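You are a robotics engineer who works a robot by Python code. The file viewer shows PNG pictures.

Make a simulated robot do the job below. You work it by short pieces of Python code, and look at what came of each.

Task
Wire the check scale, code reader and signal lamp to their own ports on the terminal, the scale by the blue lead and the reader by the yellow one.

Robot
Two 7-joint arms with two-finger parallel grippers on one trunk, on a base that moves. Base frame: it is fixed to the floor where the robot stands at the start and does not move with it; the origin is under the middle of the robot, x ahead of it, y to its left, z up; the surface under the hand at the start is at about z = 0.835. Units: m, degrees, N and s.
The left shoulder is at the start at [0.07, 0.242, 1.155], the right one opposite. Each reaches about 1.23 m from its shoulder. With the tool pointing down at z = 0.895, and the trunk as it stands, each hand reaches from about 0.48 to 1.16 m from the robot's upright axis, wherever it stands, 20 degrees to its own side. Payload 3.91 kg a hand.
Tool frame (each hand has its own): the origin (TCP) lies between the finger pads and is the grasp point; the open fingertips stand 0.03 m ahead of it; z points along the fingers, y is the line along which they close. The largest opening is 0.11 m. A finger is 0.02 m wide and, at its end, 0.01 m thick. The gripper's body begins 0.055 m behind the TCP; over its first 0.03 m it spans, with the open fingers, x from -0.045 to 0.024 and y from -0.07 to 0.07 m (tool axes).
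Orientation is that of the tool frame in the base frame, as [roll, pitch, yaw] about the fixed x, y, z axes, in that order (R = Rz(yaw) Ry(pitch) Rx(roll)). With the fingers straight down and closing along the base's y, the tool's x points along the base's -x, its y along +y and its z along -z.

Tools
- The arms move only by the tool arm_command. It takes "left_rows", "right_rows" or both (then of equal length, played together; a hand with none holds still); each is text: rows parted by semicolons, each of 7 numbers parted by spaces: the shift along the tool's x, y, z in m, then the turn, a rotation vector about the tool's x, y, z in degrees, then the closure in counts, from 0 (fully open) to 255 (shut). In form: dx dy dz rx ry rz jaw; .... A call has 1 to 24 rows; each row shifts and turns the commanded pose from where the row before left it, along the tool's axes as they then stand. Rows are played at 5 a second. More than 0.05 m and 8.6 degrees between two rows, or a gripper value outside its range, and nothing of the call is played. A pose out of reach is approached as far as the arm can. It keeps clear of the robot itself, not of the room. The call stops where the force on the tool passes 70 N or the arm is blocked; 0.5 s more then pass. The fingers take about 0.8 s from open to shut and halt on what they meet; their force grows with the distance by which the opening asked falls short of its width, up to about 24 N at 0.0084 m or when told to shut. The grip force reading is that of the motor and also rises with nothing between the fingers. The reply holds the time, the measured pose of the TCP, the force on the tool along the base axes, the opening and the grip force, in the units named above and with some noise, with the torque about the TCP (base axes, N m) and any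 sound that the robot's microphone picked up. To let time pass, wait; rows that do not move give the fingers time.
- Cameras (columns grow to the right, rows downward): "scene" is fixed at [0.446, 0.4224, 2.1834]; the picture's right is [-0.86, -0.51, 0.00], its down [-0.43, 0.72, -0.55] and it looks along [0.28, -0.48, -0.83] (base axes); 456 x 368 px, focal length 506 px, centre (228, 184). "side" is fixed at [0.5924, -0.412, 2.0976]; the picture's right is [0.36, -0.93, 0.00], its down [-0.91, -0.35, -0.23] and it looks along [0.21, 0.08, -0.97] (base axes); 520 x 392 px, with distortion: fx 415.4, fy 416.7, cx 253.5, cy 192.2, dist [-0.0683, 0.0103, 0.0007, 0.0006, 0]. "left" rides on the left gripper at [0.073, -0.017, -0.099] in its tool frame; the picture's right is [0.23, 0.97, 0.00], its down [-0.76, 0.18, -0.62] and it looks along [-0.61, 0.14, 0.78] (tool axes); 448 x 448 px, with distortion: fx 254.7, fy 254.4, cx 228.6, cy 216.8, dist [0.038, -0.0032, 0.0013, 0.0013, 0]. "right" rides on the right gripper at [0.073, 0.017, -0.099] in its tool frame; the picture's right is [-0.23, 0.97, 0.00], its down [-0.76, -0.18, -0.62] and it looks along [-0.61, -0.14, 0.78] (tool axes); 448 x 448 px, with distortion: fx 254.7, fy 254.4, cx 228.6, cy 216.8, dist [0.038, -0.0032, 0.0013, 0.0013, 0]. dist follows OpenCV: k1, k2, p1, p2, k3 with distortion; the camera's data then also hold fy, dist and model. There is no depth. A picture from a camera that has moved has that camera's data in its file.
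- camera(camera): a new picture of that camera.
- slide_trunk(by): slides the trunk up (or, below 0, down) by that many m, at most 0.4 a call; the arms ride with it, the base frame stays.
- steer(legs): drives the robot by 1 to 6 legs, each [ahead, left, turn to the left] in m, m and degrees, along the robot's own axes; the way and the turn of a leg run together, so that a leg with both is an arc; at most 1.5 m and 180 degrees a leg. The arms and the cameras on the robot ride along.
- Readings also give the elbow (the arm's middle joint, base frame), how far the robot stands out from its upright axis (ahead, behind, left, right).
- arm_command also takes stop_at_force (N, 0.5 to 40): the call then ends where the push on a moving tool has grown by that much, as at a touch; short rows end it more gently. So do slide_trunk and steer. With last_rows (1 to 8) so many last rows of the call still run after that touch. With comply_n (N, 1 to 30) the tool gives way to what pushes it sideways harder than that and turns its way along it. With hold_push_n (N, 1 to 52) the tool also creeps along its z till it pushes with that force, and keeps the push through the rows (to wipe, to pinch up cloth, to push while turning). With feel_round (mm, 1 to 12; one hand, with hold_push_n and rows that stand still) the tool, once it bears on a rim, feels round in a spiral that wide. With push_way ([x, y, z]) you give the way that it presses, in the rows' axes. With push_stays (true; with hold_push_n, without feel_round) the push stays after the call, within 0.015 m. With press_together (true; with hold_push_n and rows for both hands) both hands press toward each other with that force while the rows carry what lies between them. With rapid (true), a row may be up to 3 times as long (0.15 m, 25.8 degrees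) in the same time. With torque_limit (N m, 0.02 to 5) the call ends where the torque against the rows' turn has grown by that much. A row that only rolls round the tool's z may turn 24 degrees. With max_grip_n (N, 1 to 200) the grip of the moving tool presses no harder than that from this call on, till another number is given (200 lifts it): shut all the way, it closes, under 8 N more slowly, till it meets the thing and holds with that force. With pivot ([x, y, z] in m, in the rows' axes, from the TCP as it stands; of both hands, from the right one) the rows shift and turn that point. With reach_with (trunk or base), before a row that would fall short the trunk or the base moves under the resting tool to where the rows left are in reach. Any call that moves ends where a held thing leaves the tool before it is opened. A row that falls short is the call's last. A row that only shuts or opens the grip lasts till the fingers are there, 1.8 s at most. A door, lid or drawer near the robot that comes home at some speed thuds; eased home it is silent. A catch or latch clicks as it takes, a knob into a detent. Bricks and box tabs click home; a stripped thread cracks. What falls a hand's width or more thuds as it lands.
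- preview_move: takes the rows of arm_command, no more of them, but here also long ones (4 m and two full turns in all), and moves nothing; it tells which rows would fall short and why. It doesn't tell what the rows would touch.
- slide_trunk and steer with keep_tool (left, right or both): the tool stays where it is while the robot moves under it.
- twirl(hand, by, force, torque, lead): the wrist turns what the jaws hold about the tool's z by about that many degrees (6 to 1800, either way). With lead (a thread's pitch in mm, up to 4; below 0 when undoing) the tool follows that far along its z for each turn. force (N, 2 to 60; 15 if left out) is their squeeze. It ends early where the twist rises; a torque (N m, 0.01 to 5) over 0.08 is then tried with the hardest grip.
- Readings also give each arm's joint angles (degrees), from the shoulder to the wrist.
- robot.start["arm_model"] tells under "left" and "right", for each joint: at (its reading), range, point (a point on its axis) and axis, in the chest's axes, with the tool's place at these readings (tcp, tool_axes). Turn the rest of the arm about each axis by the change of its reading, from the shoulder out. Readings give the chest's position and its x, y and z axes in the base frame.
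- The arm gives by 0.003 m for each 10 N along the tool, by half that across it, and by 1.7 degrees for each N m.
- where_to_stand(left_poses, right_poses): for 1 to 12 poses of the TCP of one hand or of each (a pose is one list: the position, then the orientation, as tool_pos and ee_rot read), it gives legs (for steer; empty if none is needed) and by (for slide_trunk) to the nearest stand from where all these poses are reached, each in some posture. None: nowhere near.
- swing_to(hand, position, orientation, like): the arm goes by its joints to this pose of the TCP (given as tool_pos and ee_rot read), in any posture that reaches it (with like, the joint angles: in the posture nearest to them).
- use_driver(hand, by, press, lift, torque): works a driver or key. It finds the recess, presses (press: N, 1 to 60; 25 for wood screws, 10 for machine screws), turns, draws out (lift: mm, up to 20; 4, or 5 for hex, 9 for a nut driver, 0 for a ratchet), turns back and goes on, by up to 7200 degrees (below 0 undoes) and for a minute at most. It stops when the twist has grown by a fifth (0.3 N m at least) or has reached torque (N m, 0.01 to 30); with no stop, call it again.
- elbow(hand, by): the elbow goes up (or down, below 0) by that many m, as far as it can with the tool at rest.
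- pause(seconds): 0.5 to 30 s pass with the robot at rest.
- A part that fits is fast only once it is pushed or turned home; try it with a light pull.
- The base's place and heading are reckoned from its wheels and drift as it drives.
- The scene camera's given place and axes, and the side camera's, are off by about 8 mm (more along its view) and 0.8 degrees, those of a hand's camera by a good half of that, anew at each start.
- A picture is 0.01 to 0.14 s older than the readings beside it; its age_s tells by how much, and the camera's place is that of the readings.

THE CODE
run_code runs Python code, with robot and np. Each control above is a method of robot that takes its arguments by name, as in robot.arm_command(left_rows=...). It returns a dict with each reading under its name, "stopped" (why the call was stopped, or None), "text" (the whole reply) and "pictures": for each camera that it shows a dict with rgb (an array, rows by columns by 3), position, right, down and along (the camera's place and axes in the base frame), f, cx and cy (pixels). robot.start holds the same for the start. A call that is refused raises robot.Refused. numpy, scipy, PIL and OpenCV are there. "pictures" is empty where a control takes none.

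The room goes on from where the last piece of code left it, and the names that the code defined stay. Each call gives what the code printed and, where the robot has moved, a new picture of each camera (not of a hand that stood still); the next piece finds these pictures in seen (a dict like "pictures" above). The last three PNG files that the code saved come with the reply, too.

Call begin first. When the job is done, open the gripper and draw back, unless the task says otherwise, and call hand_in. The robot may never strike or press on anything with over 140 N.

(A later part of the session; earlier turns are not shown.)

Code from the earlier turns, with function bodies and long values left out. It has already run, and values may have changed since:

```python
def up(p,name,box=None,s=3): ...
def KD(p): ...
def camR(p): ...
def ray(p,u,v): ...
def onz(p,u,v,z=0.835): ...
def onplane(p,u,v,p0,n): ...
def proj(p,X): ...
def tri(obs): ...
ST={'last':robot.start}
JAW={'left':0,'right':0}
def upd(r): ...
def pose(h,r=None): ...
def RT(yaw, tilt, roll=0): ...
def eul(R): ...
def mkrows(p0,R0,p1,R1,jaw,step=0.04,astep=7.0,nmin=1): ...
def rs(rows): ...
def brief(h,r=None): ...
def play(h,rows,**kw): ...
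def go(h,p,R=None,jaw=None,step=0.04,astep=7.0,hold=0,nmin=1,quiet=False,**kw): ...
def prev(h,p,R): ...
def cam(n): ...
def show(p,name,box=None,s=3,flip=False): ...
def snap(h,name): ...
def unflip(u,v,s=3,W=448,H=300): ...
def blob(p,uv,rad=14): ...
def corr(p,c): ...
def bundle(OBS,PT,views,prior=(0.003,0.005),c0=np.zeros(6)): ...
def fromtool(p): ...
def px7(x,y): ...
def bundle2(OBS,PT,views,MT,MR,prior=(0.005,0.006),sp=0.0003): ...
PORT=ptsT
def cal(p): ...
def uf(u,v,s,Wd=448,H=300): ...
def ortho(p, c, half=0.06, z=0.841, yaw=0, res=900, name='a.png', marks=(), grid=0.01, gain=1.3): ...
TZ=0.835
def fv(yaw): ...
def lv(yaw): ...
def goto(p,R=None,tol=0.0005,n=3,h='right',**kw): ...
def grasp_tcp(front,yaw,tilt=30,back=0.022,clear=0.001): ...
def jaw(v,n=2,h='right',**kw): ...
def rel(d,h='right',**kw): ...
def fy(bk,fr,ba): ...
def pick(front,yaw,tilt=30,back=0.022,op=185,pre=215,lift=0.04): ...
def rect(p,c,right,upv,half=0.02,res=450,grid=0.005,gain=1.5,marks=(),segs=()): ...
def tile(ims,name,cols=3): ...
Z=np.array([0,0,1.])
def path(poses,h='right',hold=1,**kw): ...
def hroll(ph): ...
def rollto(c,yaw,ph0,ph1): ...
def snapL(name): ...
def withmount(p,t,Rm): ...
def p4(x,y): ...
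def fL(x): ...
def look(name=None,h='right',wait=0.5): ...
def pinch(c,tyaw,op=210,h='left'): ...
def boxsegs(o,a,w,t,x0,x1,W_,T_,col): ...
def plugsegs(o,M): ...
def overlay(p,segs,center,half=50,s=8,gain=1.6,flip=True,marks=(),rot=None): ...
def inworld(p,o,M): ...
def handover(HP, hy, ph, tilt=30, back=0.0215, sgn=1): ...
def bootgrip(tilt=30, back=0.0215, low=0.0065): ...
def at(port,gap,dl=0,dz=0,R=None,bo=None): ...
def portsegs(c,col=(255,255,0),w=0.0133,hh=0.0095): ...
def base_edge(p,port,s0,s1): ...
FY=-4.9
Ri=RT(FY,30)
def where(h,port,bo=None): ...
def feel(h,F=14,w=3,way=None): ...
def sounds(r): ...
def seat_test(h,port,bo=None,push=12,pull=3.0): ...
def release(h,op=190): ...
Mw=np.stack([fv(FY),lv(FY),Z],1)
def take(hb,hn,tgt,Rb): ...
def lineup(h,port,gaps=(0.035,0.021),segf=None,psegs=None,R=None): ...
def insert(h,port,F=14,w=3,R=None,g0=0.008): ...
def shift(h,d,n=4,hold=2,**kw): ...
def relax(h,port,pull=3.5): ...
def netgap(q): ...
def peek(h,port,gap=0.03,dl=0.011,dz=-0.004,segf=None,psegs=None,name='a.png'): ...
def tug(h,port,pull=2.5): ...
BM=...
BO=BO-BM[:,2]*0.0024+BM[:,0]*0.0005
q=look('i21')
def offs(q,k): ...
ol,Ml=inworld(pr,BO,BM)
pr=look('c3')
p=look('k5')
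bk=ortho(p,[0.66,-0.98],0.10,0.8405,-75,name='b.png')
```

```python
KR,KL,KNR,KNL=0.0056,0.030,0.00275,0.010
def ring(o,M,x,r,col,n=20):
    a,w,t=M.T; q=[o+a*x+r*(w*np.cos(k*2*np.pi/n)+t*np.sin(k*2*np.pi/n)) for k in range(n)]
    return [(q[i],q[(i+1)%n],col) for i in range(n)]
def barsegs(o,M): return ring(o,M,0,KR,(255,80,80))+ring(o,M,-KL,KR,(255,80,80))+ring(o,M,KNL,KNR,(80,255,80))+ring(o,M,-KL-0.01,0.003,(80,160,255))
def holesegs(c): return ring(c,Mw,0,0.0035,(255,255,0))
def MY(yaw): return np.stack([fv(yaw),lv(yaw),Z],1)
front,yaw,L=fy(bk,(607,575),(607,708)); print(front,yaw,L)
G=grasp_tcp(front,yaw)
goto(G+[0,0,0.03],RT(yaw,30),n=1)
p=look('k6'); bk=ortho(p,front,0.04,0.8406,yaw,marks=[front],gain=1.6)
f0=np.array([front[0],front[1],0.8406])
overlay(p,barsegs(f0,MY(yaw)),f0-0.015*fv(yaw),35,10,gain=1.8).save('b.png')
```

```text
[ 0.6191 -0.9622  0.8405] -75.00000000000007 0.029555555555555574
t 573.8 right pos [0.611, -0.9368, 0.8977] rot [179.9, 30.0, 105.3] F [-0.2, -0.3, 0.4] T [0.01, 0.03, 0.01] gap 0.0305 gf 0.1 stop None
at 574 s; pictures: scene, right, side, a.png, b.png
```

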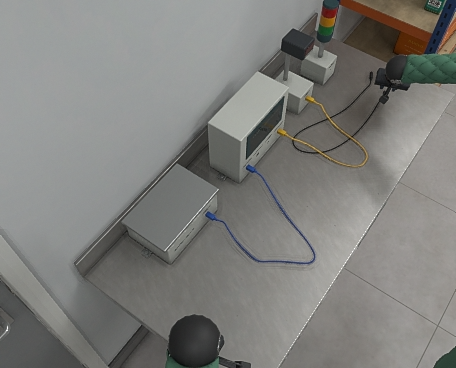

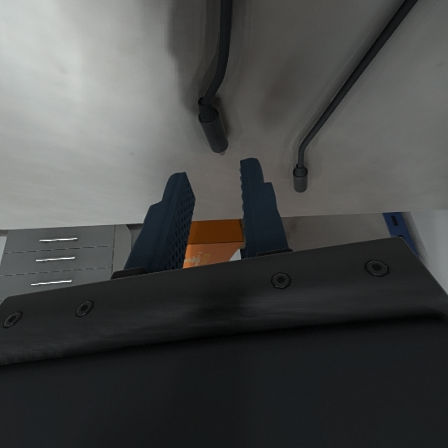

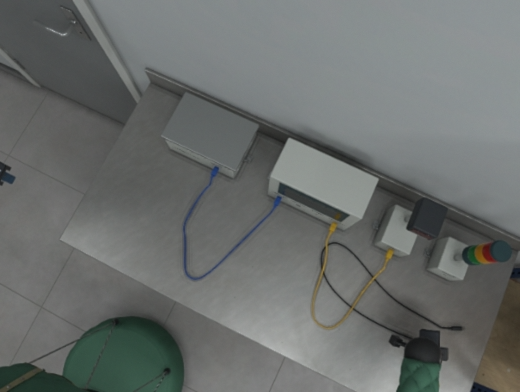

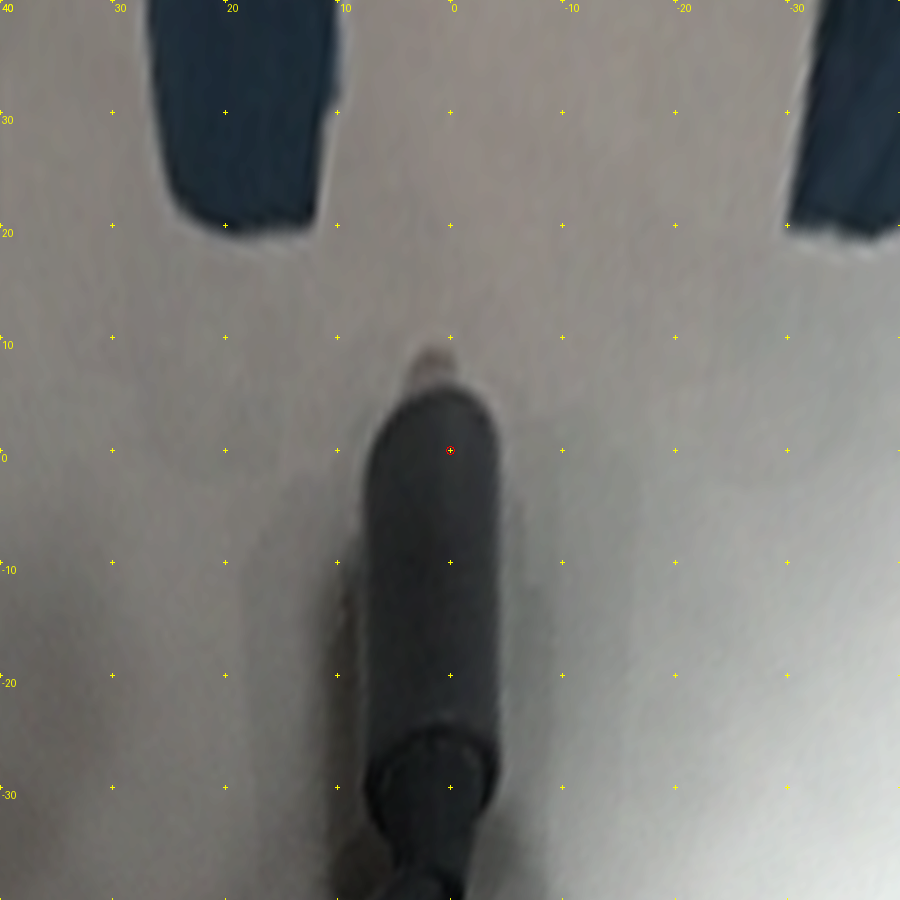

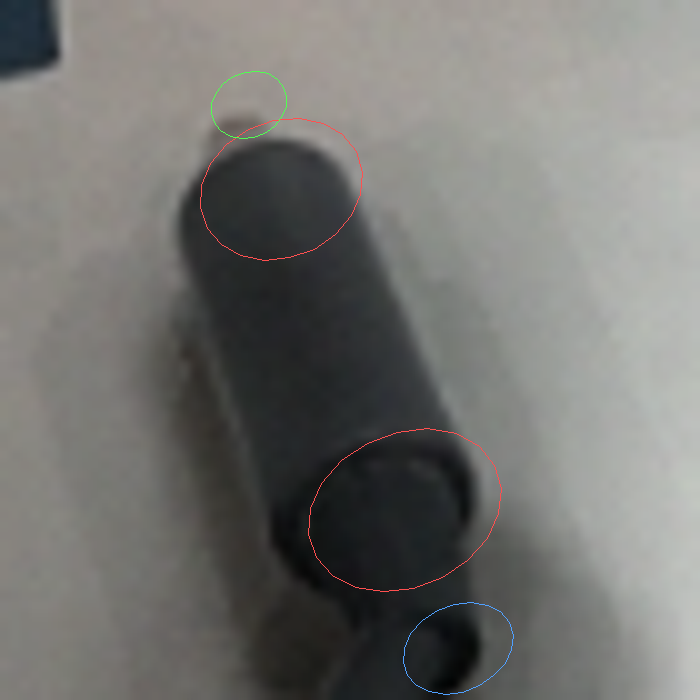

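```python
KR=0.0059
front=front+0.0016*lv(yaw)-0.001*fv(yaw)
ok=pick(front,yaw,back=0.0215)
gp,gR=ST['grasp']; BO=gR.T@(np.array([front[0],front[1],TZ+0.0059])-gp); BO[1]=0; BM=RT(0,30).T; print(BO)
p=look('k7'); ol,Ml=inworld(p,BO,BM)
overlay(p,barsegs(ol,Ml),ol-0.015*Ml[:,0],32,12,gain=2.2).save('a.png')
```

```text
t 575.7 right pos [0.6123, -0.9343, 0.8872] rot [179.7, 29.7, 105.1] F [0.4, 0.3, -0.1] T [0.01, -0.03, 0.01] gap 0.0305 gf 0.1 stop None
t 578.0 right pos [0.6128, -0.9338, 0.8721] rot [179.8, 30.0, 105.2] F [-0.2, -0.4, 0.2] T [0.0, 0.0, 0.05] gap 0.0305 gf 0.1 stop None
t 580.3 right pos [0.6111, -0.9332, 0.8662] rot [179.9, 30.0, 104.6] F [0.4, 0.9, 0.7] T [0.02, 0.05, 0.0] gap 0.0305 gf 0.0 stop stopped in row 9 (right hand): the force on the tool changed by as much as was asked; the commanded pose now lies on the row's line, as far along as the tool got
t 580.8 right pos [0.6127, -0.935, 0.8659] rot [180.0, 29.9, 105.1] F [0.8, 0.8, 0.2] T [0.01, 0.01, -0.02] gap 0.0305 gf 0.1 stop None
t 581.6 right pos [0.613, -0.9355, 0.8663] rot [180.0, 29.7, 105.1] F [0.0, 0.5, -0.1] T [0.01, 0.03, 0.01] gap 0.0174 gf 0.0 stop None
t 582.8 right pos [0.6135, -0.9359, 0.8672] rot [-179.9, 29.6, 105.1] F [-0.7, 0.6, -0.4] T [-0.02, -0.02, 0.0] gap 0.0108 gf 23.6 stop None
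t 584.2 right pos [0.6125, -0.9348, 0.9071] rot [-179.9, 29.6, 105.1] F [-0.2, 0.1, -0.8] T [-0.03, 0.01, 0.0] gap 0.0108 gf 24.0 stop None
[-0.0095  0.      0.0356]
at 585 s; pictures: scene, right, side, a.png
```

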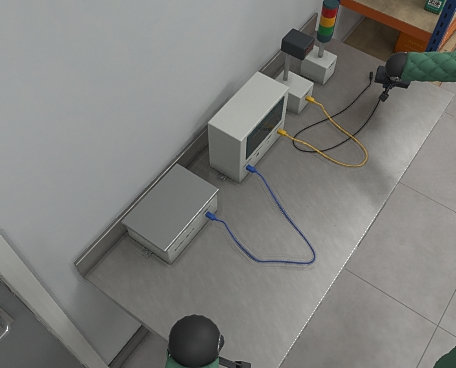

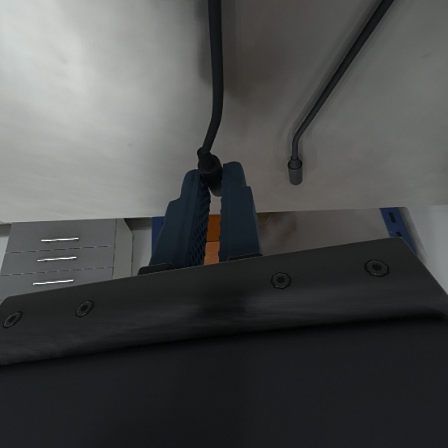

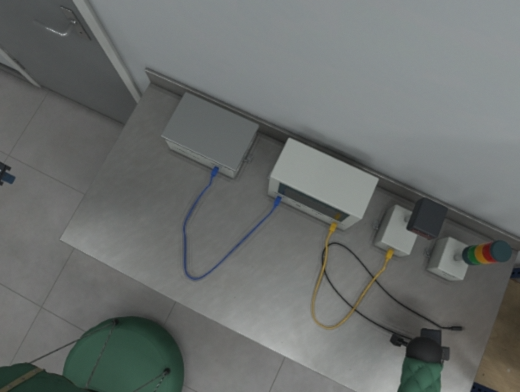

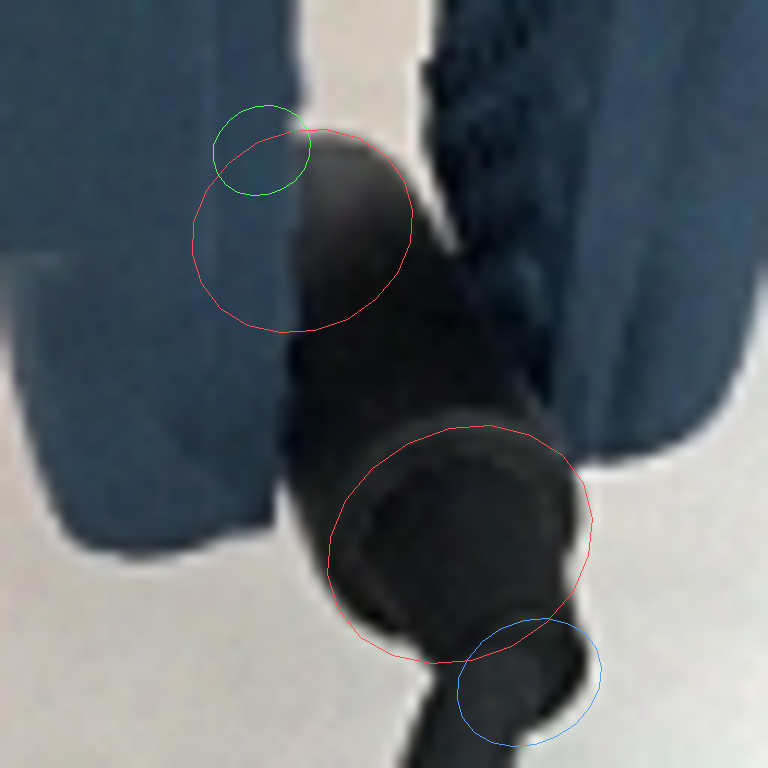

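```python
go('right',[0.58,-0.90,1.08],RT(-30,30),step=0.015,astep=4)
go('right',[0.58,-0.70,1.14],RT(5,30),step=0.015,astep=4,hold=1)
show(cam('scene'),'b.png',(220,40,430,240),4)
r=go('right',[0.62,-0.49,1.06],RT(5,30),step=0.015,astep=4,hold=1,stop_at_force=5)
r=go('right',at(PORT['tL'],0.11,0.0,0.04),Ri,step=0.012,astep=4,hold=1,stop_at_force=5)
show(cam('scene'),'c.png',(220,40,430,240),4)
```

```text
t 587.7 right pos [0.5812, -0.9007, 1.0793] rot [179.8, 30.1, 149.9] F [0.6, 0.0, 0.4] T [-0.02, -0.02, 0.0] gap 0.0108 gf 23.9 stop None
t 591.5 right pos [0.5792, -0.699, 1.1402] rot [-179.8, 29.9, -174.8] F [0.4, 0.1, -1.1] T [-0.02, 0.02, 0.02] gap 0.0108 gf 24.0 stop None
t 601.4 right pos [0.6221, -0.4884, 1.059] rot [179.8, 30.3, -174.9] F [1.2, -0.1, -0.1] T [-0.02, 0.02, 0.01] gap 0.0108 gf 24.4 stop None
t 608.5 right pos [0.7209, -0.4973, 0.9498] rot [-179.6, 29.9, 175.2] F [-0.1, -0.2, -0.4] T [0.01, 0.01, -0.02] gap 0.0108 gf 23.9 stop None
at 609 s; pictures: scene, right, side, b.png, c.png
```

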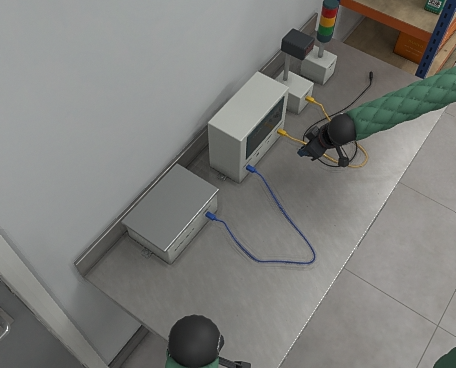

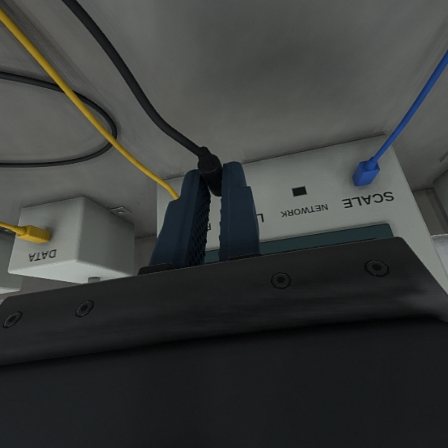

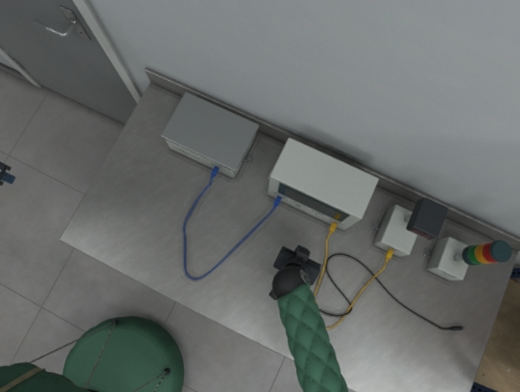

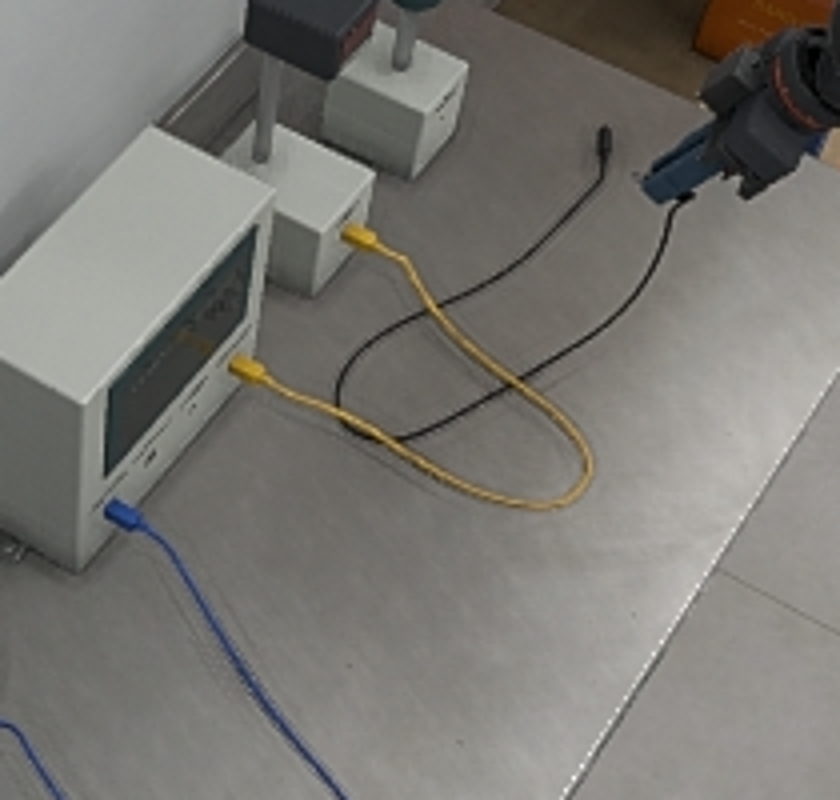

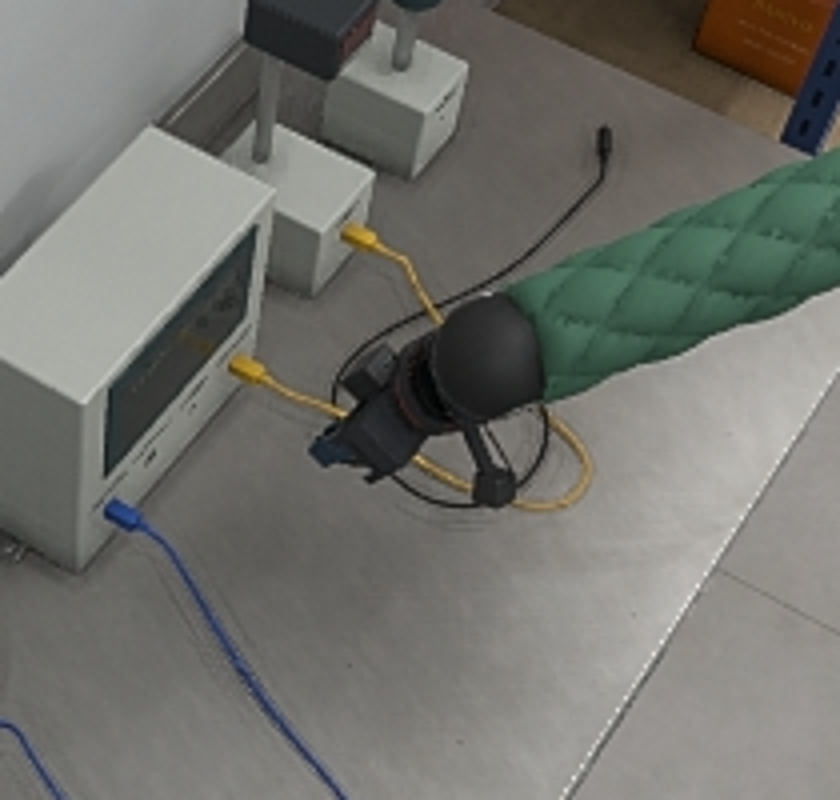

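```python
go('right',at(PORT['tL'],0.06,0.013,0.0),Ri,step=0.01,stop_at_force=5)
q=peek('right',PORT['tL'],dl=0.013,dz=-0.003,psegs=holesegs,name='b.png'); print(offs(q,'tN'))
goto(at(PORT['tL'],0.018),Ri,step=0.004,n=2,stop_at_force=4)
q=look('i21'); where('right',PORT['tL']); ol,Ml=inworld(q,BO,BM); print(offs(q,'tN'))
overlay(q,barsegs(ol,Ml)+holesegs(PORT['tL']),ol-0.008*Ml[:,0],34,11,gain=1.8).save('a.png')
```

```text
t 611.6 right pos [0.7705, -0.4901, 0.9104] rot [179.9, 29.9, 175.1] F [-0.5, 0.2, 0.3] T [0.03, 0.0, -0.04] gap 0.0108 gf 24.0 stop None
t 613.5 right pos [0.8023, -0.4871, 0.9075] rot [179.9, 29.9, 175.1] F [-0.4, -0.1, 0.0] T [0.08, -0.01, 0.02] gap 0.0108 gf 23.6 stop None
   gap 30.3  left 15.5  up -2.7 mm  F(f,l,u) [-0.1 -0.8  0. ]
[1.1 0.6]
t 617.4 right pos [0.8138, -0.5015, 0.9105] rot [179.8, 30.1, 175.1] F [0.8, -0.1, -0.4] T [0.0, 0.01, 0.0] gap 0.0108 gf 24.5 stop None
   gap 17.7  left 2.2  up 0.6 mm  F(f,l,u) [-0.5  0.4 -0.6]
[2.3 0.2]
at 618 s; pictures: scene, right, side, b.png, a.png
```

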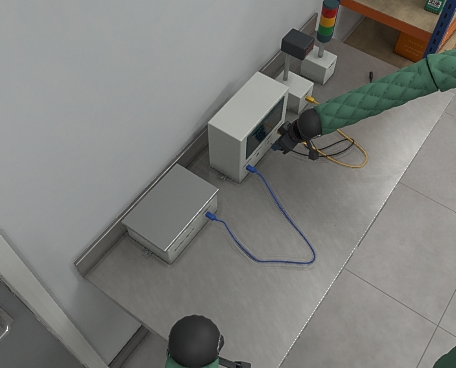

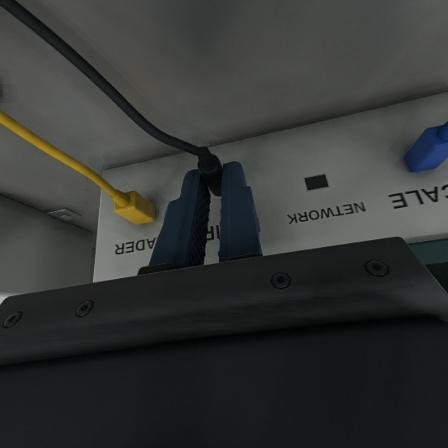

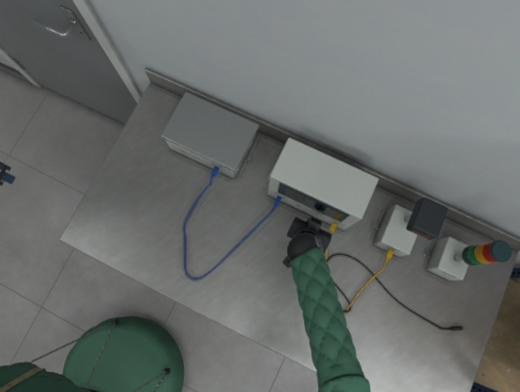

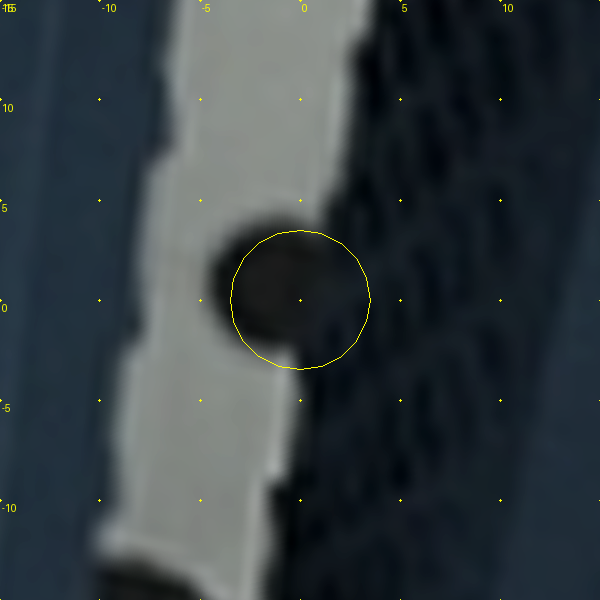

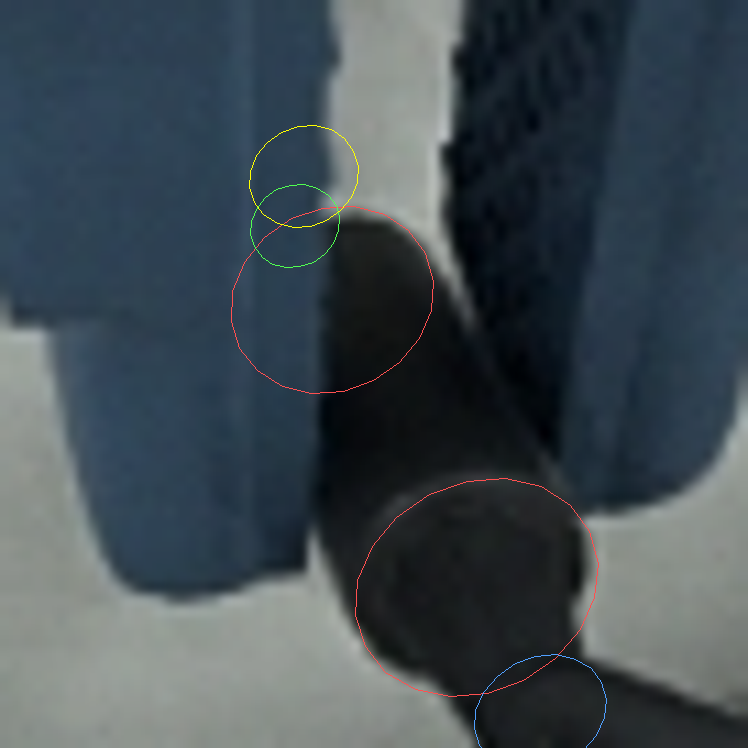

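```python
r=shift('right',fv(FY)*0.012,n=12,hold=0,stop_at_force=4); where('right',PORT['tL']); print(sounds(r))
q=look('i3'); print(offs(q,'tN')); where('right',PORT['tL'])
r=feel('right',13,3); where('right',PORT['tL'])
q=look('i4'); ol,Ml=inworld(q,BO,BM); print(offs(q,'tN'))
overlay(q,barsegs(ol,Ml)+holesegs(PORT['tL']),ol-0.008*Ml[:,0],34,11,gain=2.2).save('a.png')
```

```text
gap 5.5  left 0.9  up 1.0 mm  F(f,l,u) [-2.1 -0.2  0.7]
[]
[-0.   1.3]
   gap 5.5  left 0.9  up 0.9 mm  F(f,l,u) [-3.4 -0.6  2.2]
t 625.0 right pos [0.8339, -0.5052, 0.9112] rot [179.6, 25.1, 175.2] F [-2.5, -1.2, 0.9] T [-0.07, 0.07, -0.05] gap 0.0108 gf 24.2 stop stopped in row 4 (right hand): it sank and bears again, or is held from two sides; the commanded pose is now the measured one
["right joints allow a turn about the tool's z of: [130.0, -220.0]", 'the right tool went since the first touch: [0.0088, -0.001, 0.0016]', 'heard: snap', 'stopped in row 4 (right hand): it sank and bears again, or is held from two sides; the commanded pose is now the measured one']
   gap -0.4  left 0.5  up -0.9 mm  F(f,l,u) [-2.4 -1.4  0.9]
[-0.1 -1. ]
at 626 s; pictures: scene, right, side, a.png
```

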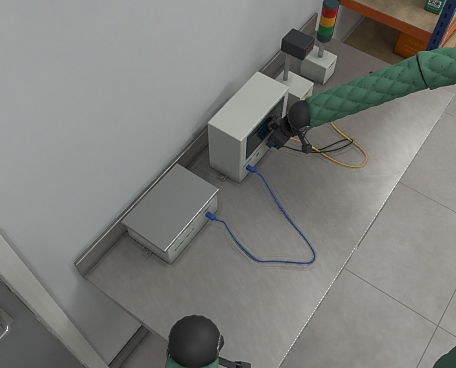

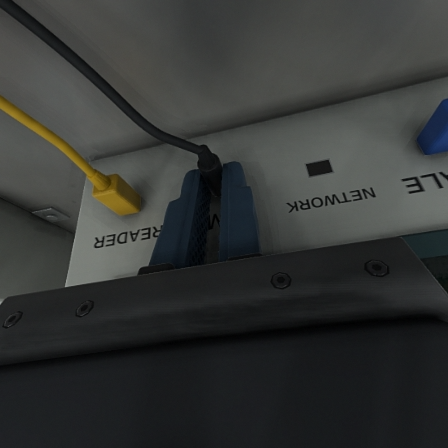

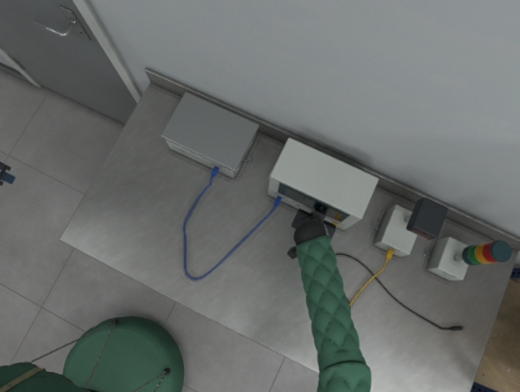

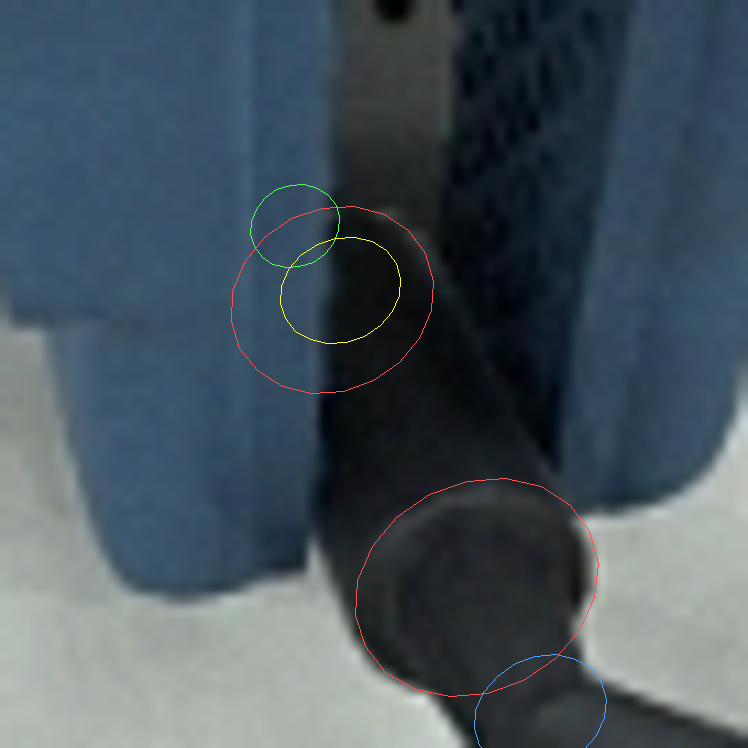

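```python
tug('right',PORT['tL'],pull=1.8)
release('right',op=200)
JAW['right']=60
go('right',[0.765,-0.55,0.955],RT(35,15),hold=1)
pr=look('c4')
tile([overlay(pr,[],PORT['tL']-fv(FY)*0.01,45,7,gain=1.4),overlay(pr,barsegs(PORT['tL']-fv(FY)*0.001,Mw)[:40],PORT['tL']-fv(FY)*0.01,45,7,gain=1.4)],'a.png')
JAW['right']=185
go('right',[0.66,-0.78,1.05],RT(-30,25))
yaw=-71; front=np.array([0.698,-1.028,0.8405])
goto(grasp_tcp(front,yaw)+[0,0,0.045],RT(yaw,30),n=1)
p=look('k8'); bk=ortho(p,front,0.04,0.8409,yaw,marks=[front],gain=1.6,name='b.png')
```

```text
gap -0.4  left 0.6  up -0.8 mm  F(f,l,u) [ 0.4 -0.9  2.7]
   gap -0.4  left 0.5  up -0.9 mm  F(f,l,u) [ 3.3 -0.7  2.2]
   gap -0.4  left 0.5  up -0.9 mm  F(f,l,u) [-1.6 -1.4  2.1]
t 629.6 right pos [0.8341, -0.5049, 0.9115] rot [179.6, 25.5, 175.1] F [-2.2, -0.2, 0.6] T [-0.04, 0.05, -0.01] gap 0.0236 gf 0.1 stop None
t 631.1 right pos [0.8238, -0.5034, 0.9352] rot [179.6, 25.7, 175.1] F [0.3, -0.4, 0.4] T [-0.01, 0.02, 0.03] gap 0.0239 gf 0.0 stop None
t 632.4 right pos [0.7805, -0.5012, 0.9844] rot [179.5, 25.8, 175.1] F [0.4, 1.1, 0.3] T [0.02, 0.0, 0.02] gap 0.0239 gf 0.0 stop None
t 633.9 right pos [0.7692, -0.552, 0.9511] rot [179.8, 14.6, -145.0] F [0.0, -0.4, 0.4] T [0.0, 0.02, 0.0] gap 0.0842 gf 0.0 stop None
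t 637.6 right pos [0.6571, -0.78, 1.0519] rot [180.0, 25.1, 149.9] F [0.6, -0.1, 0.6] T [-0.01, 0.0, -0.01] gap 0.0307 gf 0.0 stop None
t 641.3 right pos [0.6883, -1.001, 0.9131] rot [-179.7, 29.8, 108.7] F [-0.2, 0.2, 0.2] T [-0.01, 0.0, 0.02] gap 0.0307 gf 0.0 stop None
at 642 s; pictures: scene, right, side, a.png, b.png
```

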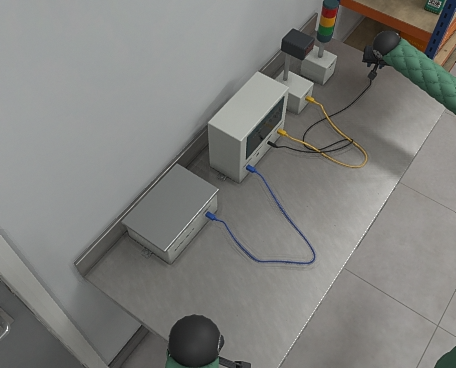

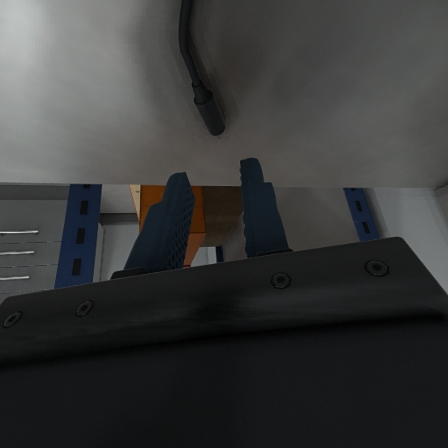

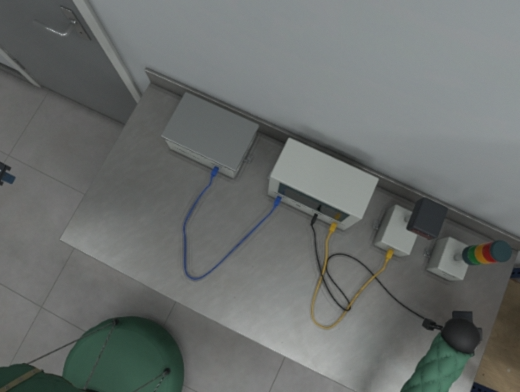

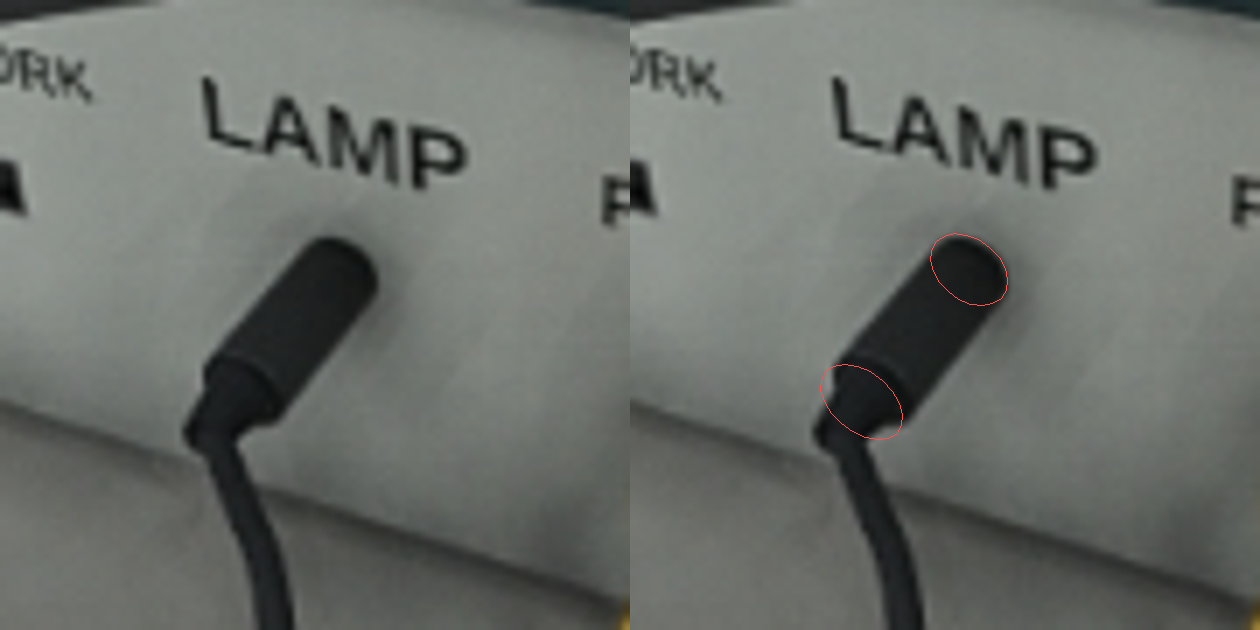

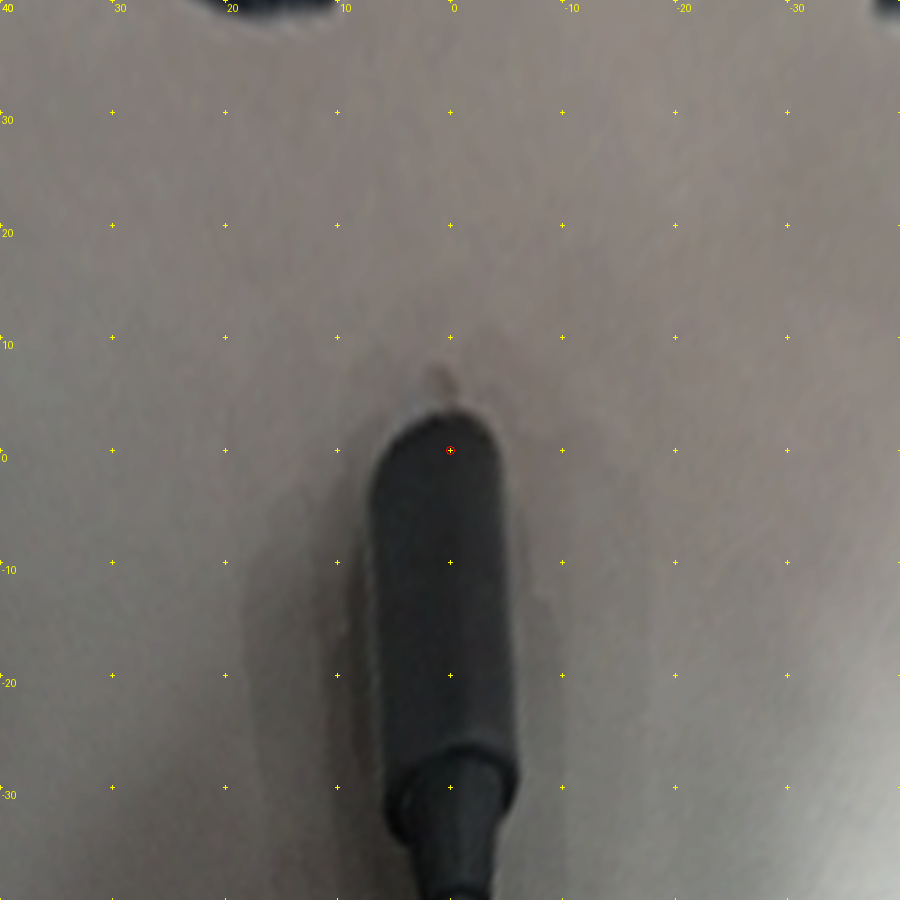

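```python
front,yaw,L=fy(bk,(435,474),(452,803)); print(front,yaw,L)
ok=pick(front,yaw,back=0.0215)
if ok:
    gp,gR=ST['grasp']; BO=gR.T@(np.array([front[0],front[1],TZ+0.0059])-gp); BO[1]=0; print(BO)
    PORT['lI']=PORT['lI']+fv(FY)*0.0015-Z*0.0006
    go('right',[0.68,-0.95,0.95],RT(-35,30),step=0.012,astep=4)
    go('right',at(PORT['lI'],0.08,0.0,0.015),Ri,step=0.012,astep=4)
    go('right',at(PORT['lI'],0.05,0.013,0.0),Ri,step=0.01,stop_at_force=5)
    q=peek('right',PORT['lI'],dl=0.0125,dz=-0.003,psegs=holesegs,name='b.png')
    ol,Ml=inworld(q,BO,BM)
    overlay(q,barsegs(ol,Ml)+holesegs(PORT['lI']),ol-0.005*Ml[:,0],36,10,gain=2.0).save('a.png')
```

```text
[ 0.6986 -1.0255  0.8409] -68.04205847094082 0.02928345928428408
t 643.6 right pos [0.688, -0.9991, 0.8847] rot [179.8, 29.9, 111.8] F [1.3, 0.0, -0.1] T [-0.03, 0.0, -0.03] gap 0.0307 gf 0.1 stop None
t 646.5 right pos [0.6906, -0.9998, 0.8723] rot [180.0, 30.2, 111.6] F [0.3, 0.2, -0.4] T [0.0, 0.03, 0.01] gap 0.0307 gf 0.0 stop None
t 648.7 right pos [0.6863, -0.9997, 0.8659] rot [179.9, 30.3, 112.2] F [0.5, -0.7, 1.3] T [-0.04, 0.0, 0.01] gap 0.0302 gf 0.1 stop stopped in row 8 (right hand): the force on the tool changed by as much as was asked; the commanded pose now lies on the row's line, as far along as the tool got
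t 649.3 right pos [0.6879, -0.9997, 0.8673] rot [-179.9, 29.5, 111.7] F [0.0, 0.3, -0.1] T [-0.01, 0.0, -0.01] gap 0.0305 gf 0.1 stop None
t 650.1 right pos [0.688, -0.9999, 0.8677] rot [-179.8, 29.5, 111.7] F [1.1, 0.8, -0.1] T [0.02, 0.05, 0.0] gap 0.0175 gf 0.1 stop None
t 651.1 right pos [0.6889, -0.9986, 0.8682] rot [-179.9, 29.4, 111.8] F [0.3, -0.1, -0.1] T [-0.03, 0.02, 0.0] gap 0.0108 gf 23.6 stop None
t 652.5 right pos [0.6908, -0.9979, 0.9066] rot [-179.9, 29.4, 111.8] F [0.0, 0.8, -0.1] T [-0.02, -0.01, 0.0] gap 0.0108 gf 23.8 stop None
[-0.0115  0.      0.0378]
t 654.8 right pos [0.6814, -0.9501, 0.9498] rot [179.8, 30.0, 145.0] F [0.1, -1.0, 1.2] T [0.03, -0.01, 0.01] gap 0.0108 gf 24.3 stop None
t 657.4 right pos [0.7143, -0.908, 0.9252] rot [-179.7, 30.2, 175.3] F [-0.4, 0.0, 0.4] T [0.01, -0.02, 0.01] gap 0.0108 gf 24.1 stop None
t 660.0 right pos [0.7456, -0.8972, 0.9103] rot [-179.7, 29.9, 174.8] F [-1.1, -0.2, 0.0] T [0.01, 0.03, 0.01] gap 0.0108 gf 23.8 stop None
t 661.4 right pos [0.7625, -0.8975, 0.9103] rot [179.7, 30.2, 175.2] F [0.2, -0.3, 0.3] T [0.01, -0.03, -0.01] gap 0.0108 gf 23.7 stop None
   gap 33.0  left 13.3  up -0.7 mm  F(f,l,u) [0.2 0.4 0.5]
at 662 s; pictures: scene, right, side, b.png, a.png
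```

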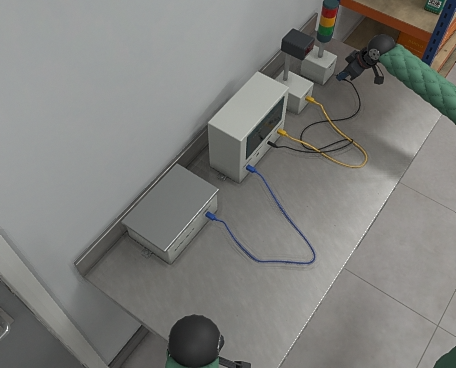

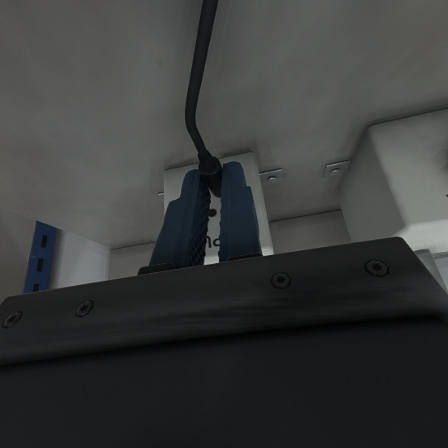

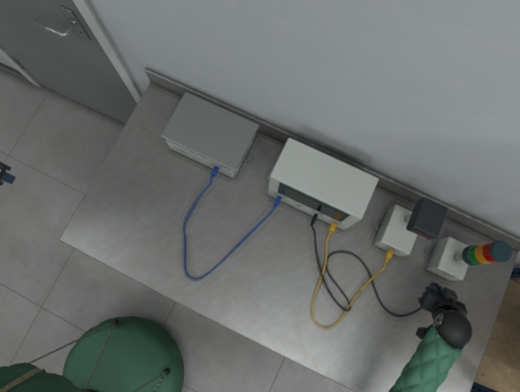

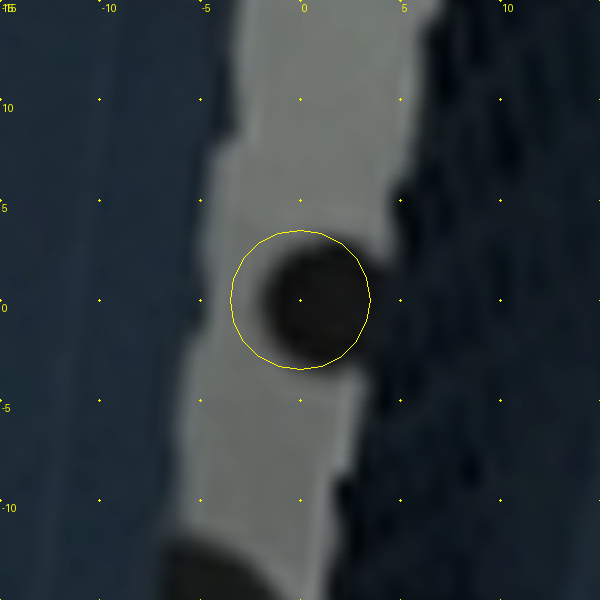

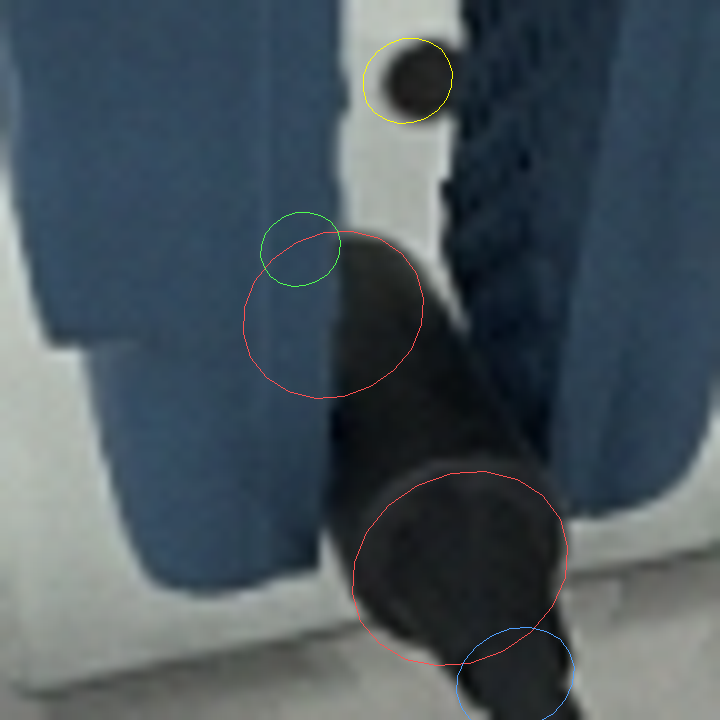

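```python
PORT['lI']=PORT['lI']-lv(FY)*0.0013-Z*0.0002
goto(at(PORT['lI'],0.018),Ri,step=0.004,n=2,stop_at_force=4); where('right',PORT['lI'])
r=go('right',at(PORT['lI'],0.006),Ri,step=0.001,stop_at_force=4); where('right',PORT['lI'])
q=look('i3'); ol,Ml=inworld(q,BO,BM); ims=[overlay(q,barsegs(ol,Ml)+holesegs(PORT['lI']),ol-0.008*Ml[:,0],32,10,gain=2.2)]
r=feel('right',13,3); where('right',PORT['lI'])
q=look('i4'); ol,Ml=inworld(q,BO,BM); ims+=[overlay(q,barsegs(ol,Ml)+holesegs(PORT['lI']),ol-0.008*Ml[:,0],32,10,gain=2.2)]
tile(ims,'a.png')
```

```text
t 665.2 right pos [0.7784, -0.912, 0.9108] rot [179.9, 30.2, 174.9] F [0.5, -0.3, -0.7] T [-0.01, 0.01, 0.01] gap 0.0108 gf 25.0 stop None
   gap 16.1  left 1.0  up 0.1 mm  F(f,l,u) [ 0.5 -0.3 -0.7]
t 668.3 right pos [0.7868, -0.9122, 0.9103] rot [179.8, 30.2, 174.9] F [0.0, 1.5, -0.4] T [0.08, 0.02, 0.06] gap 0.0108 gf 24.1 stop stopped in row 11 (right hand): the force on the tool changed by as much as was asked; the commanded pose now lies on the row's line, as far along as the tool got
   gap 7.7  left 1.6  up -0.4 mm  F(f,l,u) [-0.1  1.5 -0.4]
t 673.1 right pos [0.7975, -0.9135, 0.9122] rot [179.2, 25.1, 174.0] F [-6.2, 2.3, 1.7] T [0.11, 0.06, 0.09] gap 0.0108 gf 23.7 stop stopped in row 4 (right hand): it sank and bears again, or is held from two sides; the commanded pose is now the measured one
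["right joints allow a turn about the tool's z of: [240.0, -160.0]", 'the right tool went since the first touch: [0.0098, -0.0001, 0.0025]', 'heard: snap', 'stopped in row 4 (right hand): it sank and bears again, or is held from two sides; the commanded pose is now the measured one']
   gap -0.5  left 1.2  up -1.0 mm  F(f,l,u) [-6.4  1.8  1.7]
at 674 s; pictures: scene, right, side, a.png
```

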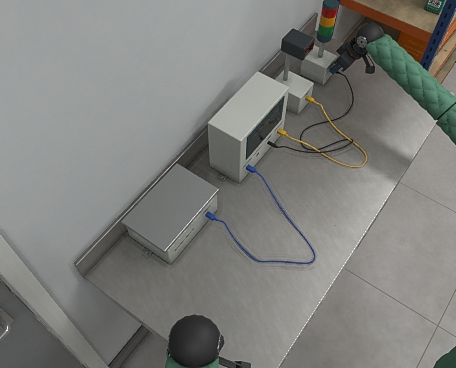

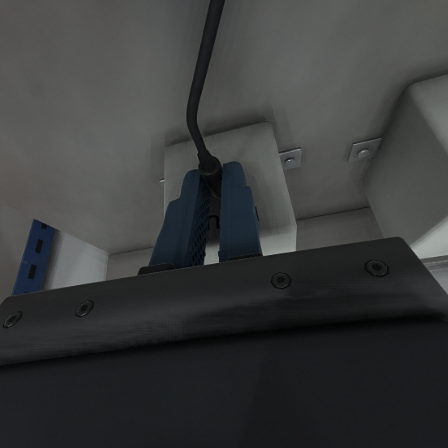

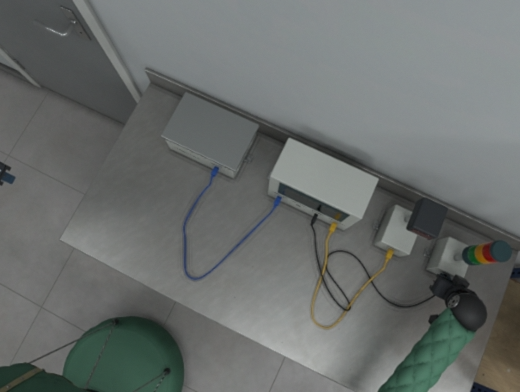

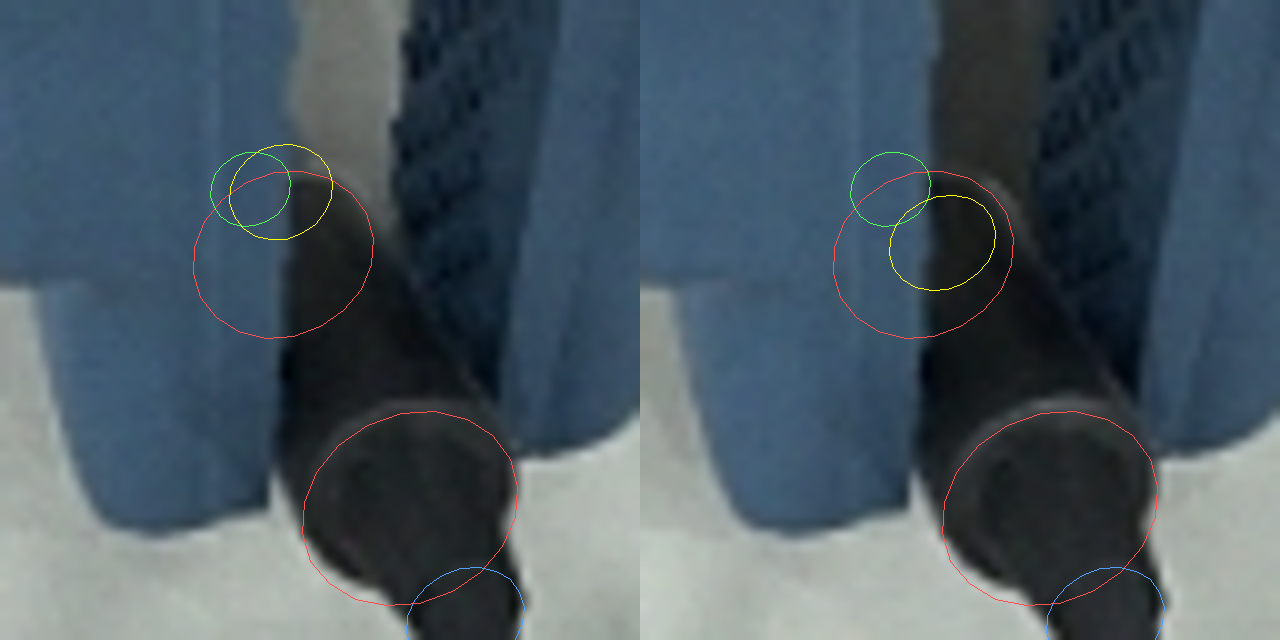

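```python
tug('right',PORT['lI'],pull=1.8)
release('right',op=200)
JAW['right']=0
go('right',[0.72,-0.86,0.945],RT(-55,15),hold=1)
pr=look('c5')
tile([overlay(pr,[],PORT['lI']-fv(FY)*0.01,45,7,gain=1.4),overlay(pr,barsegs(PORT['lI']-fv(FY)*0.001,Mw)[:40],PORT['lI']-fv(FY)*0.01,45,7,gain=1.4)],'a.png')
```

```text
gap -0.6  left 1.1  up -0.9 mm  F(f,l,u) [ 1.3 -0.5  0. ]
   gap -0.6  left 1.2  up -0.9 mm  F(f,l,u) [ 2.  -2.4  0.2]
   gap -0.6  left 1.2  up -0.9 mm  F(f,l,u) [2.1 0.2 0.5]
t 677.6 right pos [0.7991, -0.9141, 0.9123] rot [179.3, 25.4, 173.8] F [0.4, -0.5, 0.0] T [0.02, 0.02, 0.01] gap 0.0236 gf 0.1 stop None
t 679.1 right pos [0.7874, -0.9128, 0.9372] rot [179.3, 25.4, 173.8] F [-0.8, -0.4, 0.7] T [-0.05, -0.02, 0.0] gap 0.0236 gf 0.1 stop None
t 680.1 right pos [0.7484, -0.9087, 0.9821] rot [179.3, 25.4, 173.8] F [0.5, -0.4, 0.1] T [0.02, 0.02, -0.01] gap 0.0236 gf 0.0 stop None
t 682.0 right pos [0.7213, -0.8604, 0.9451] rot [-180.0, 15.3, 125.0] F [-0.4, 0.5, -0.1] T [-0.01, -0.01, -0.03] gap 0.1102 gf 0.0 stop None
at 682 s; pictures: scene, right, side, a.png
```

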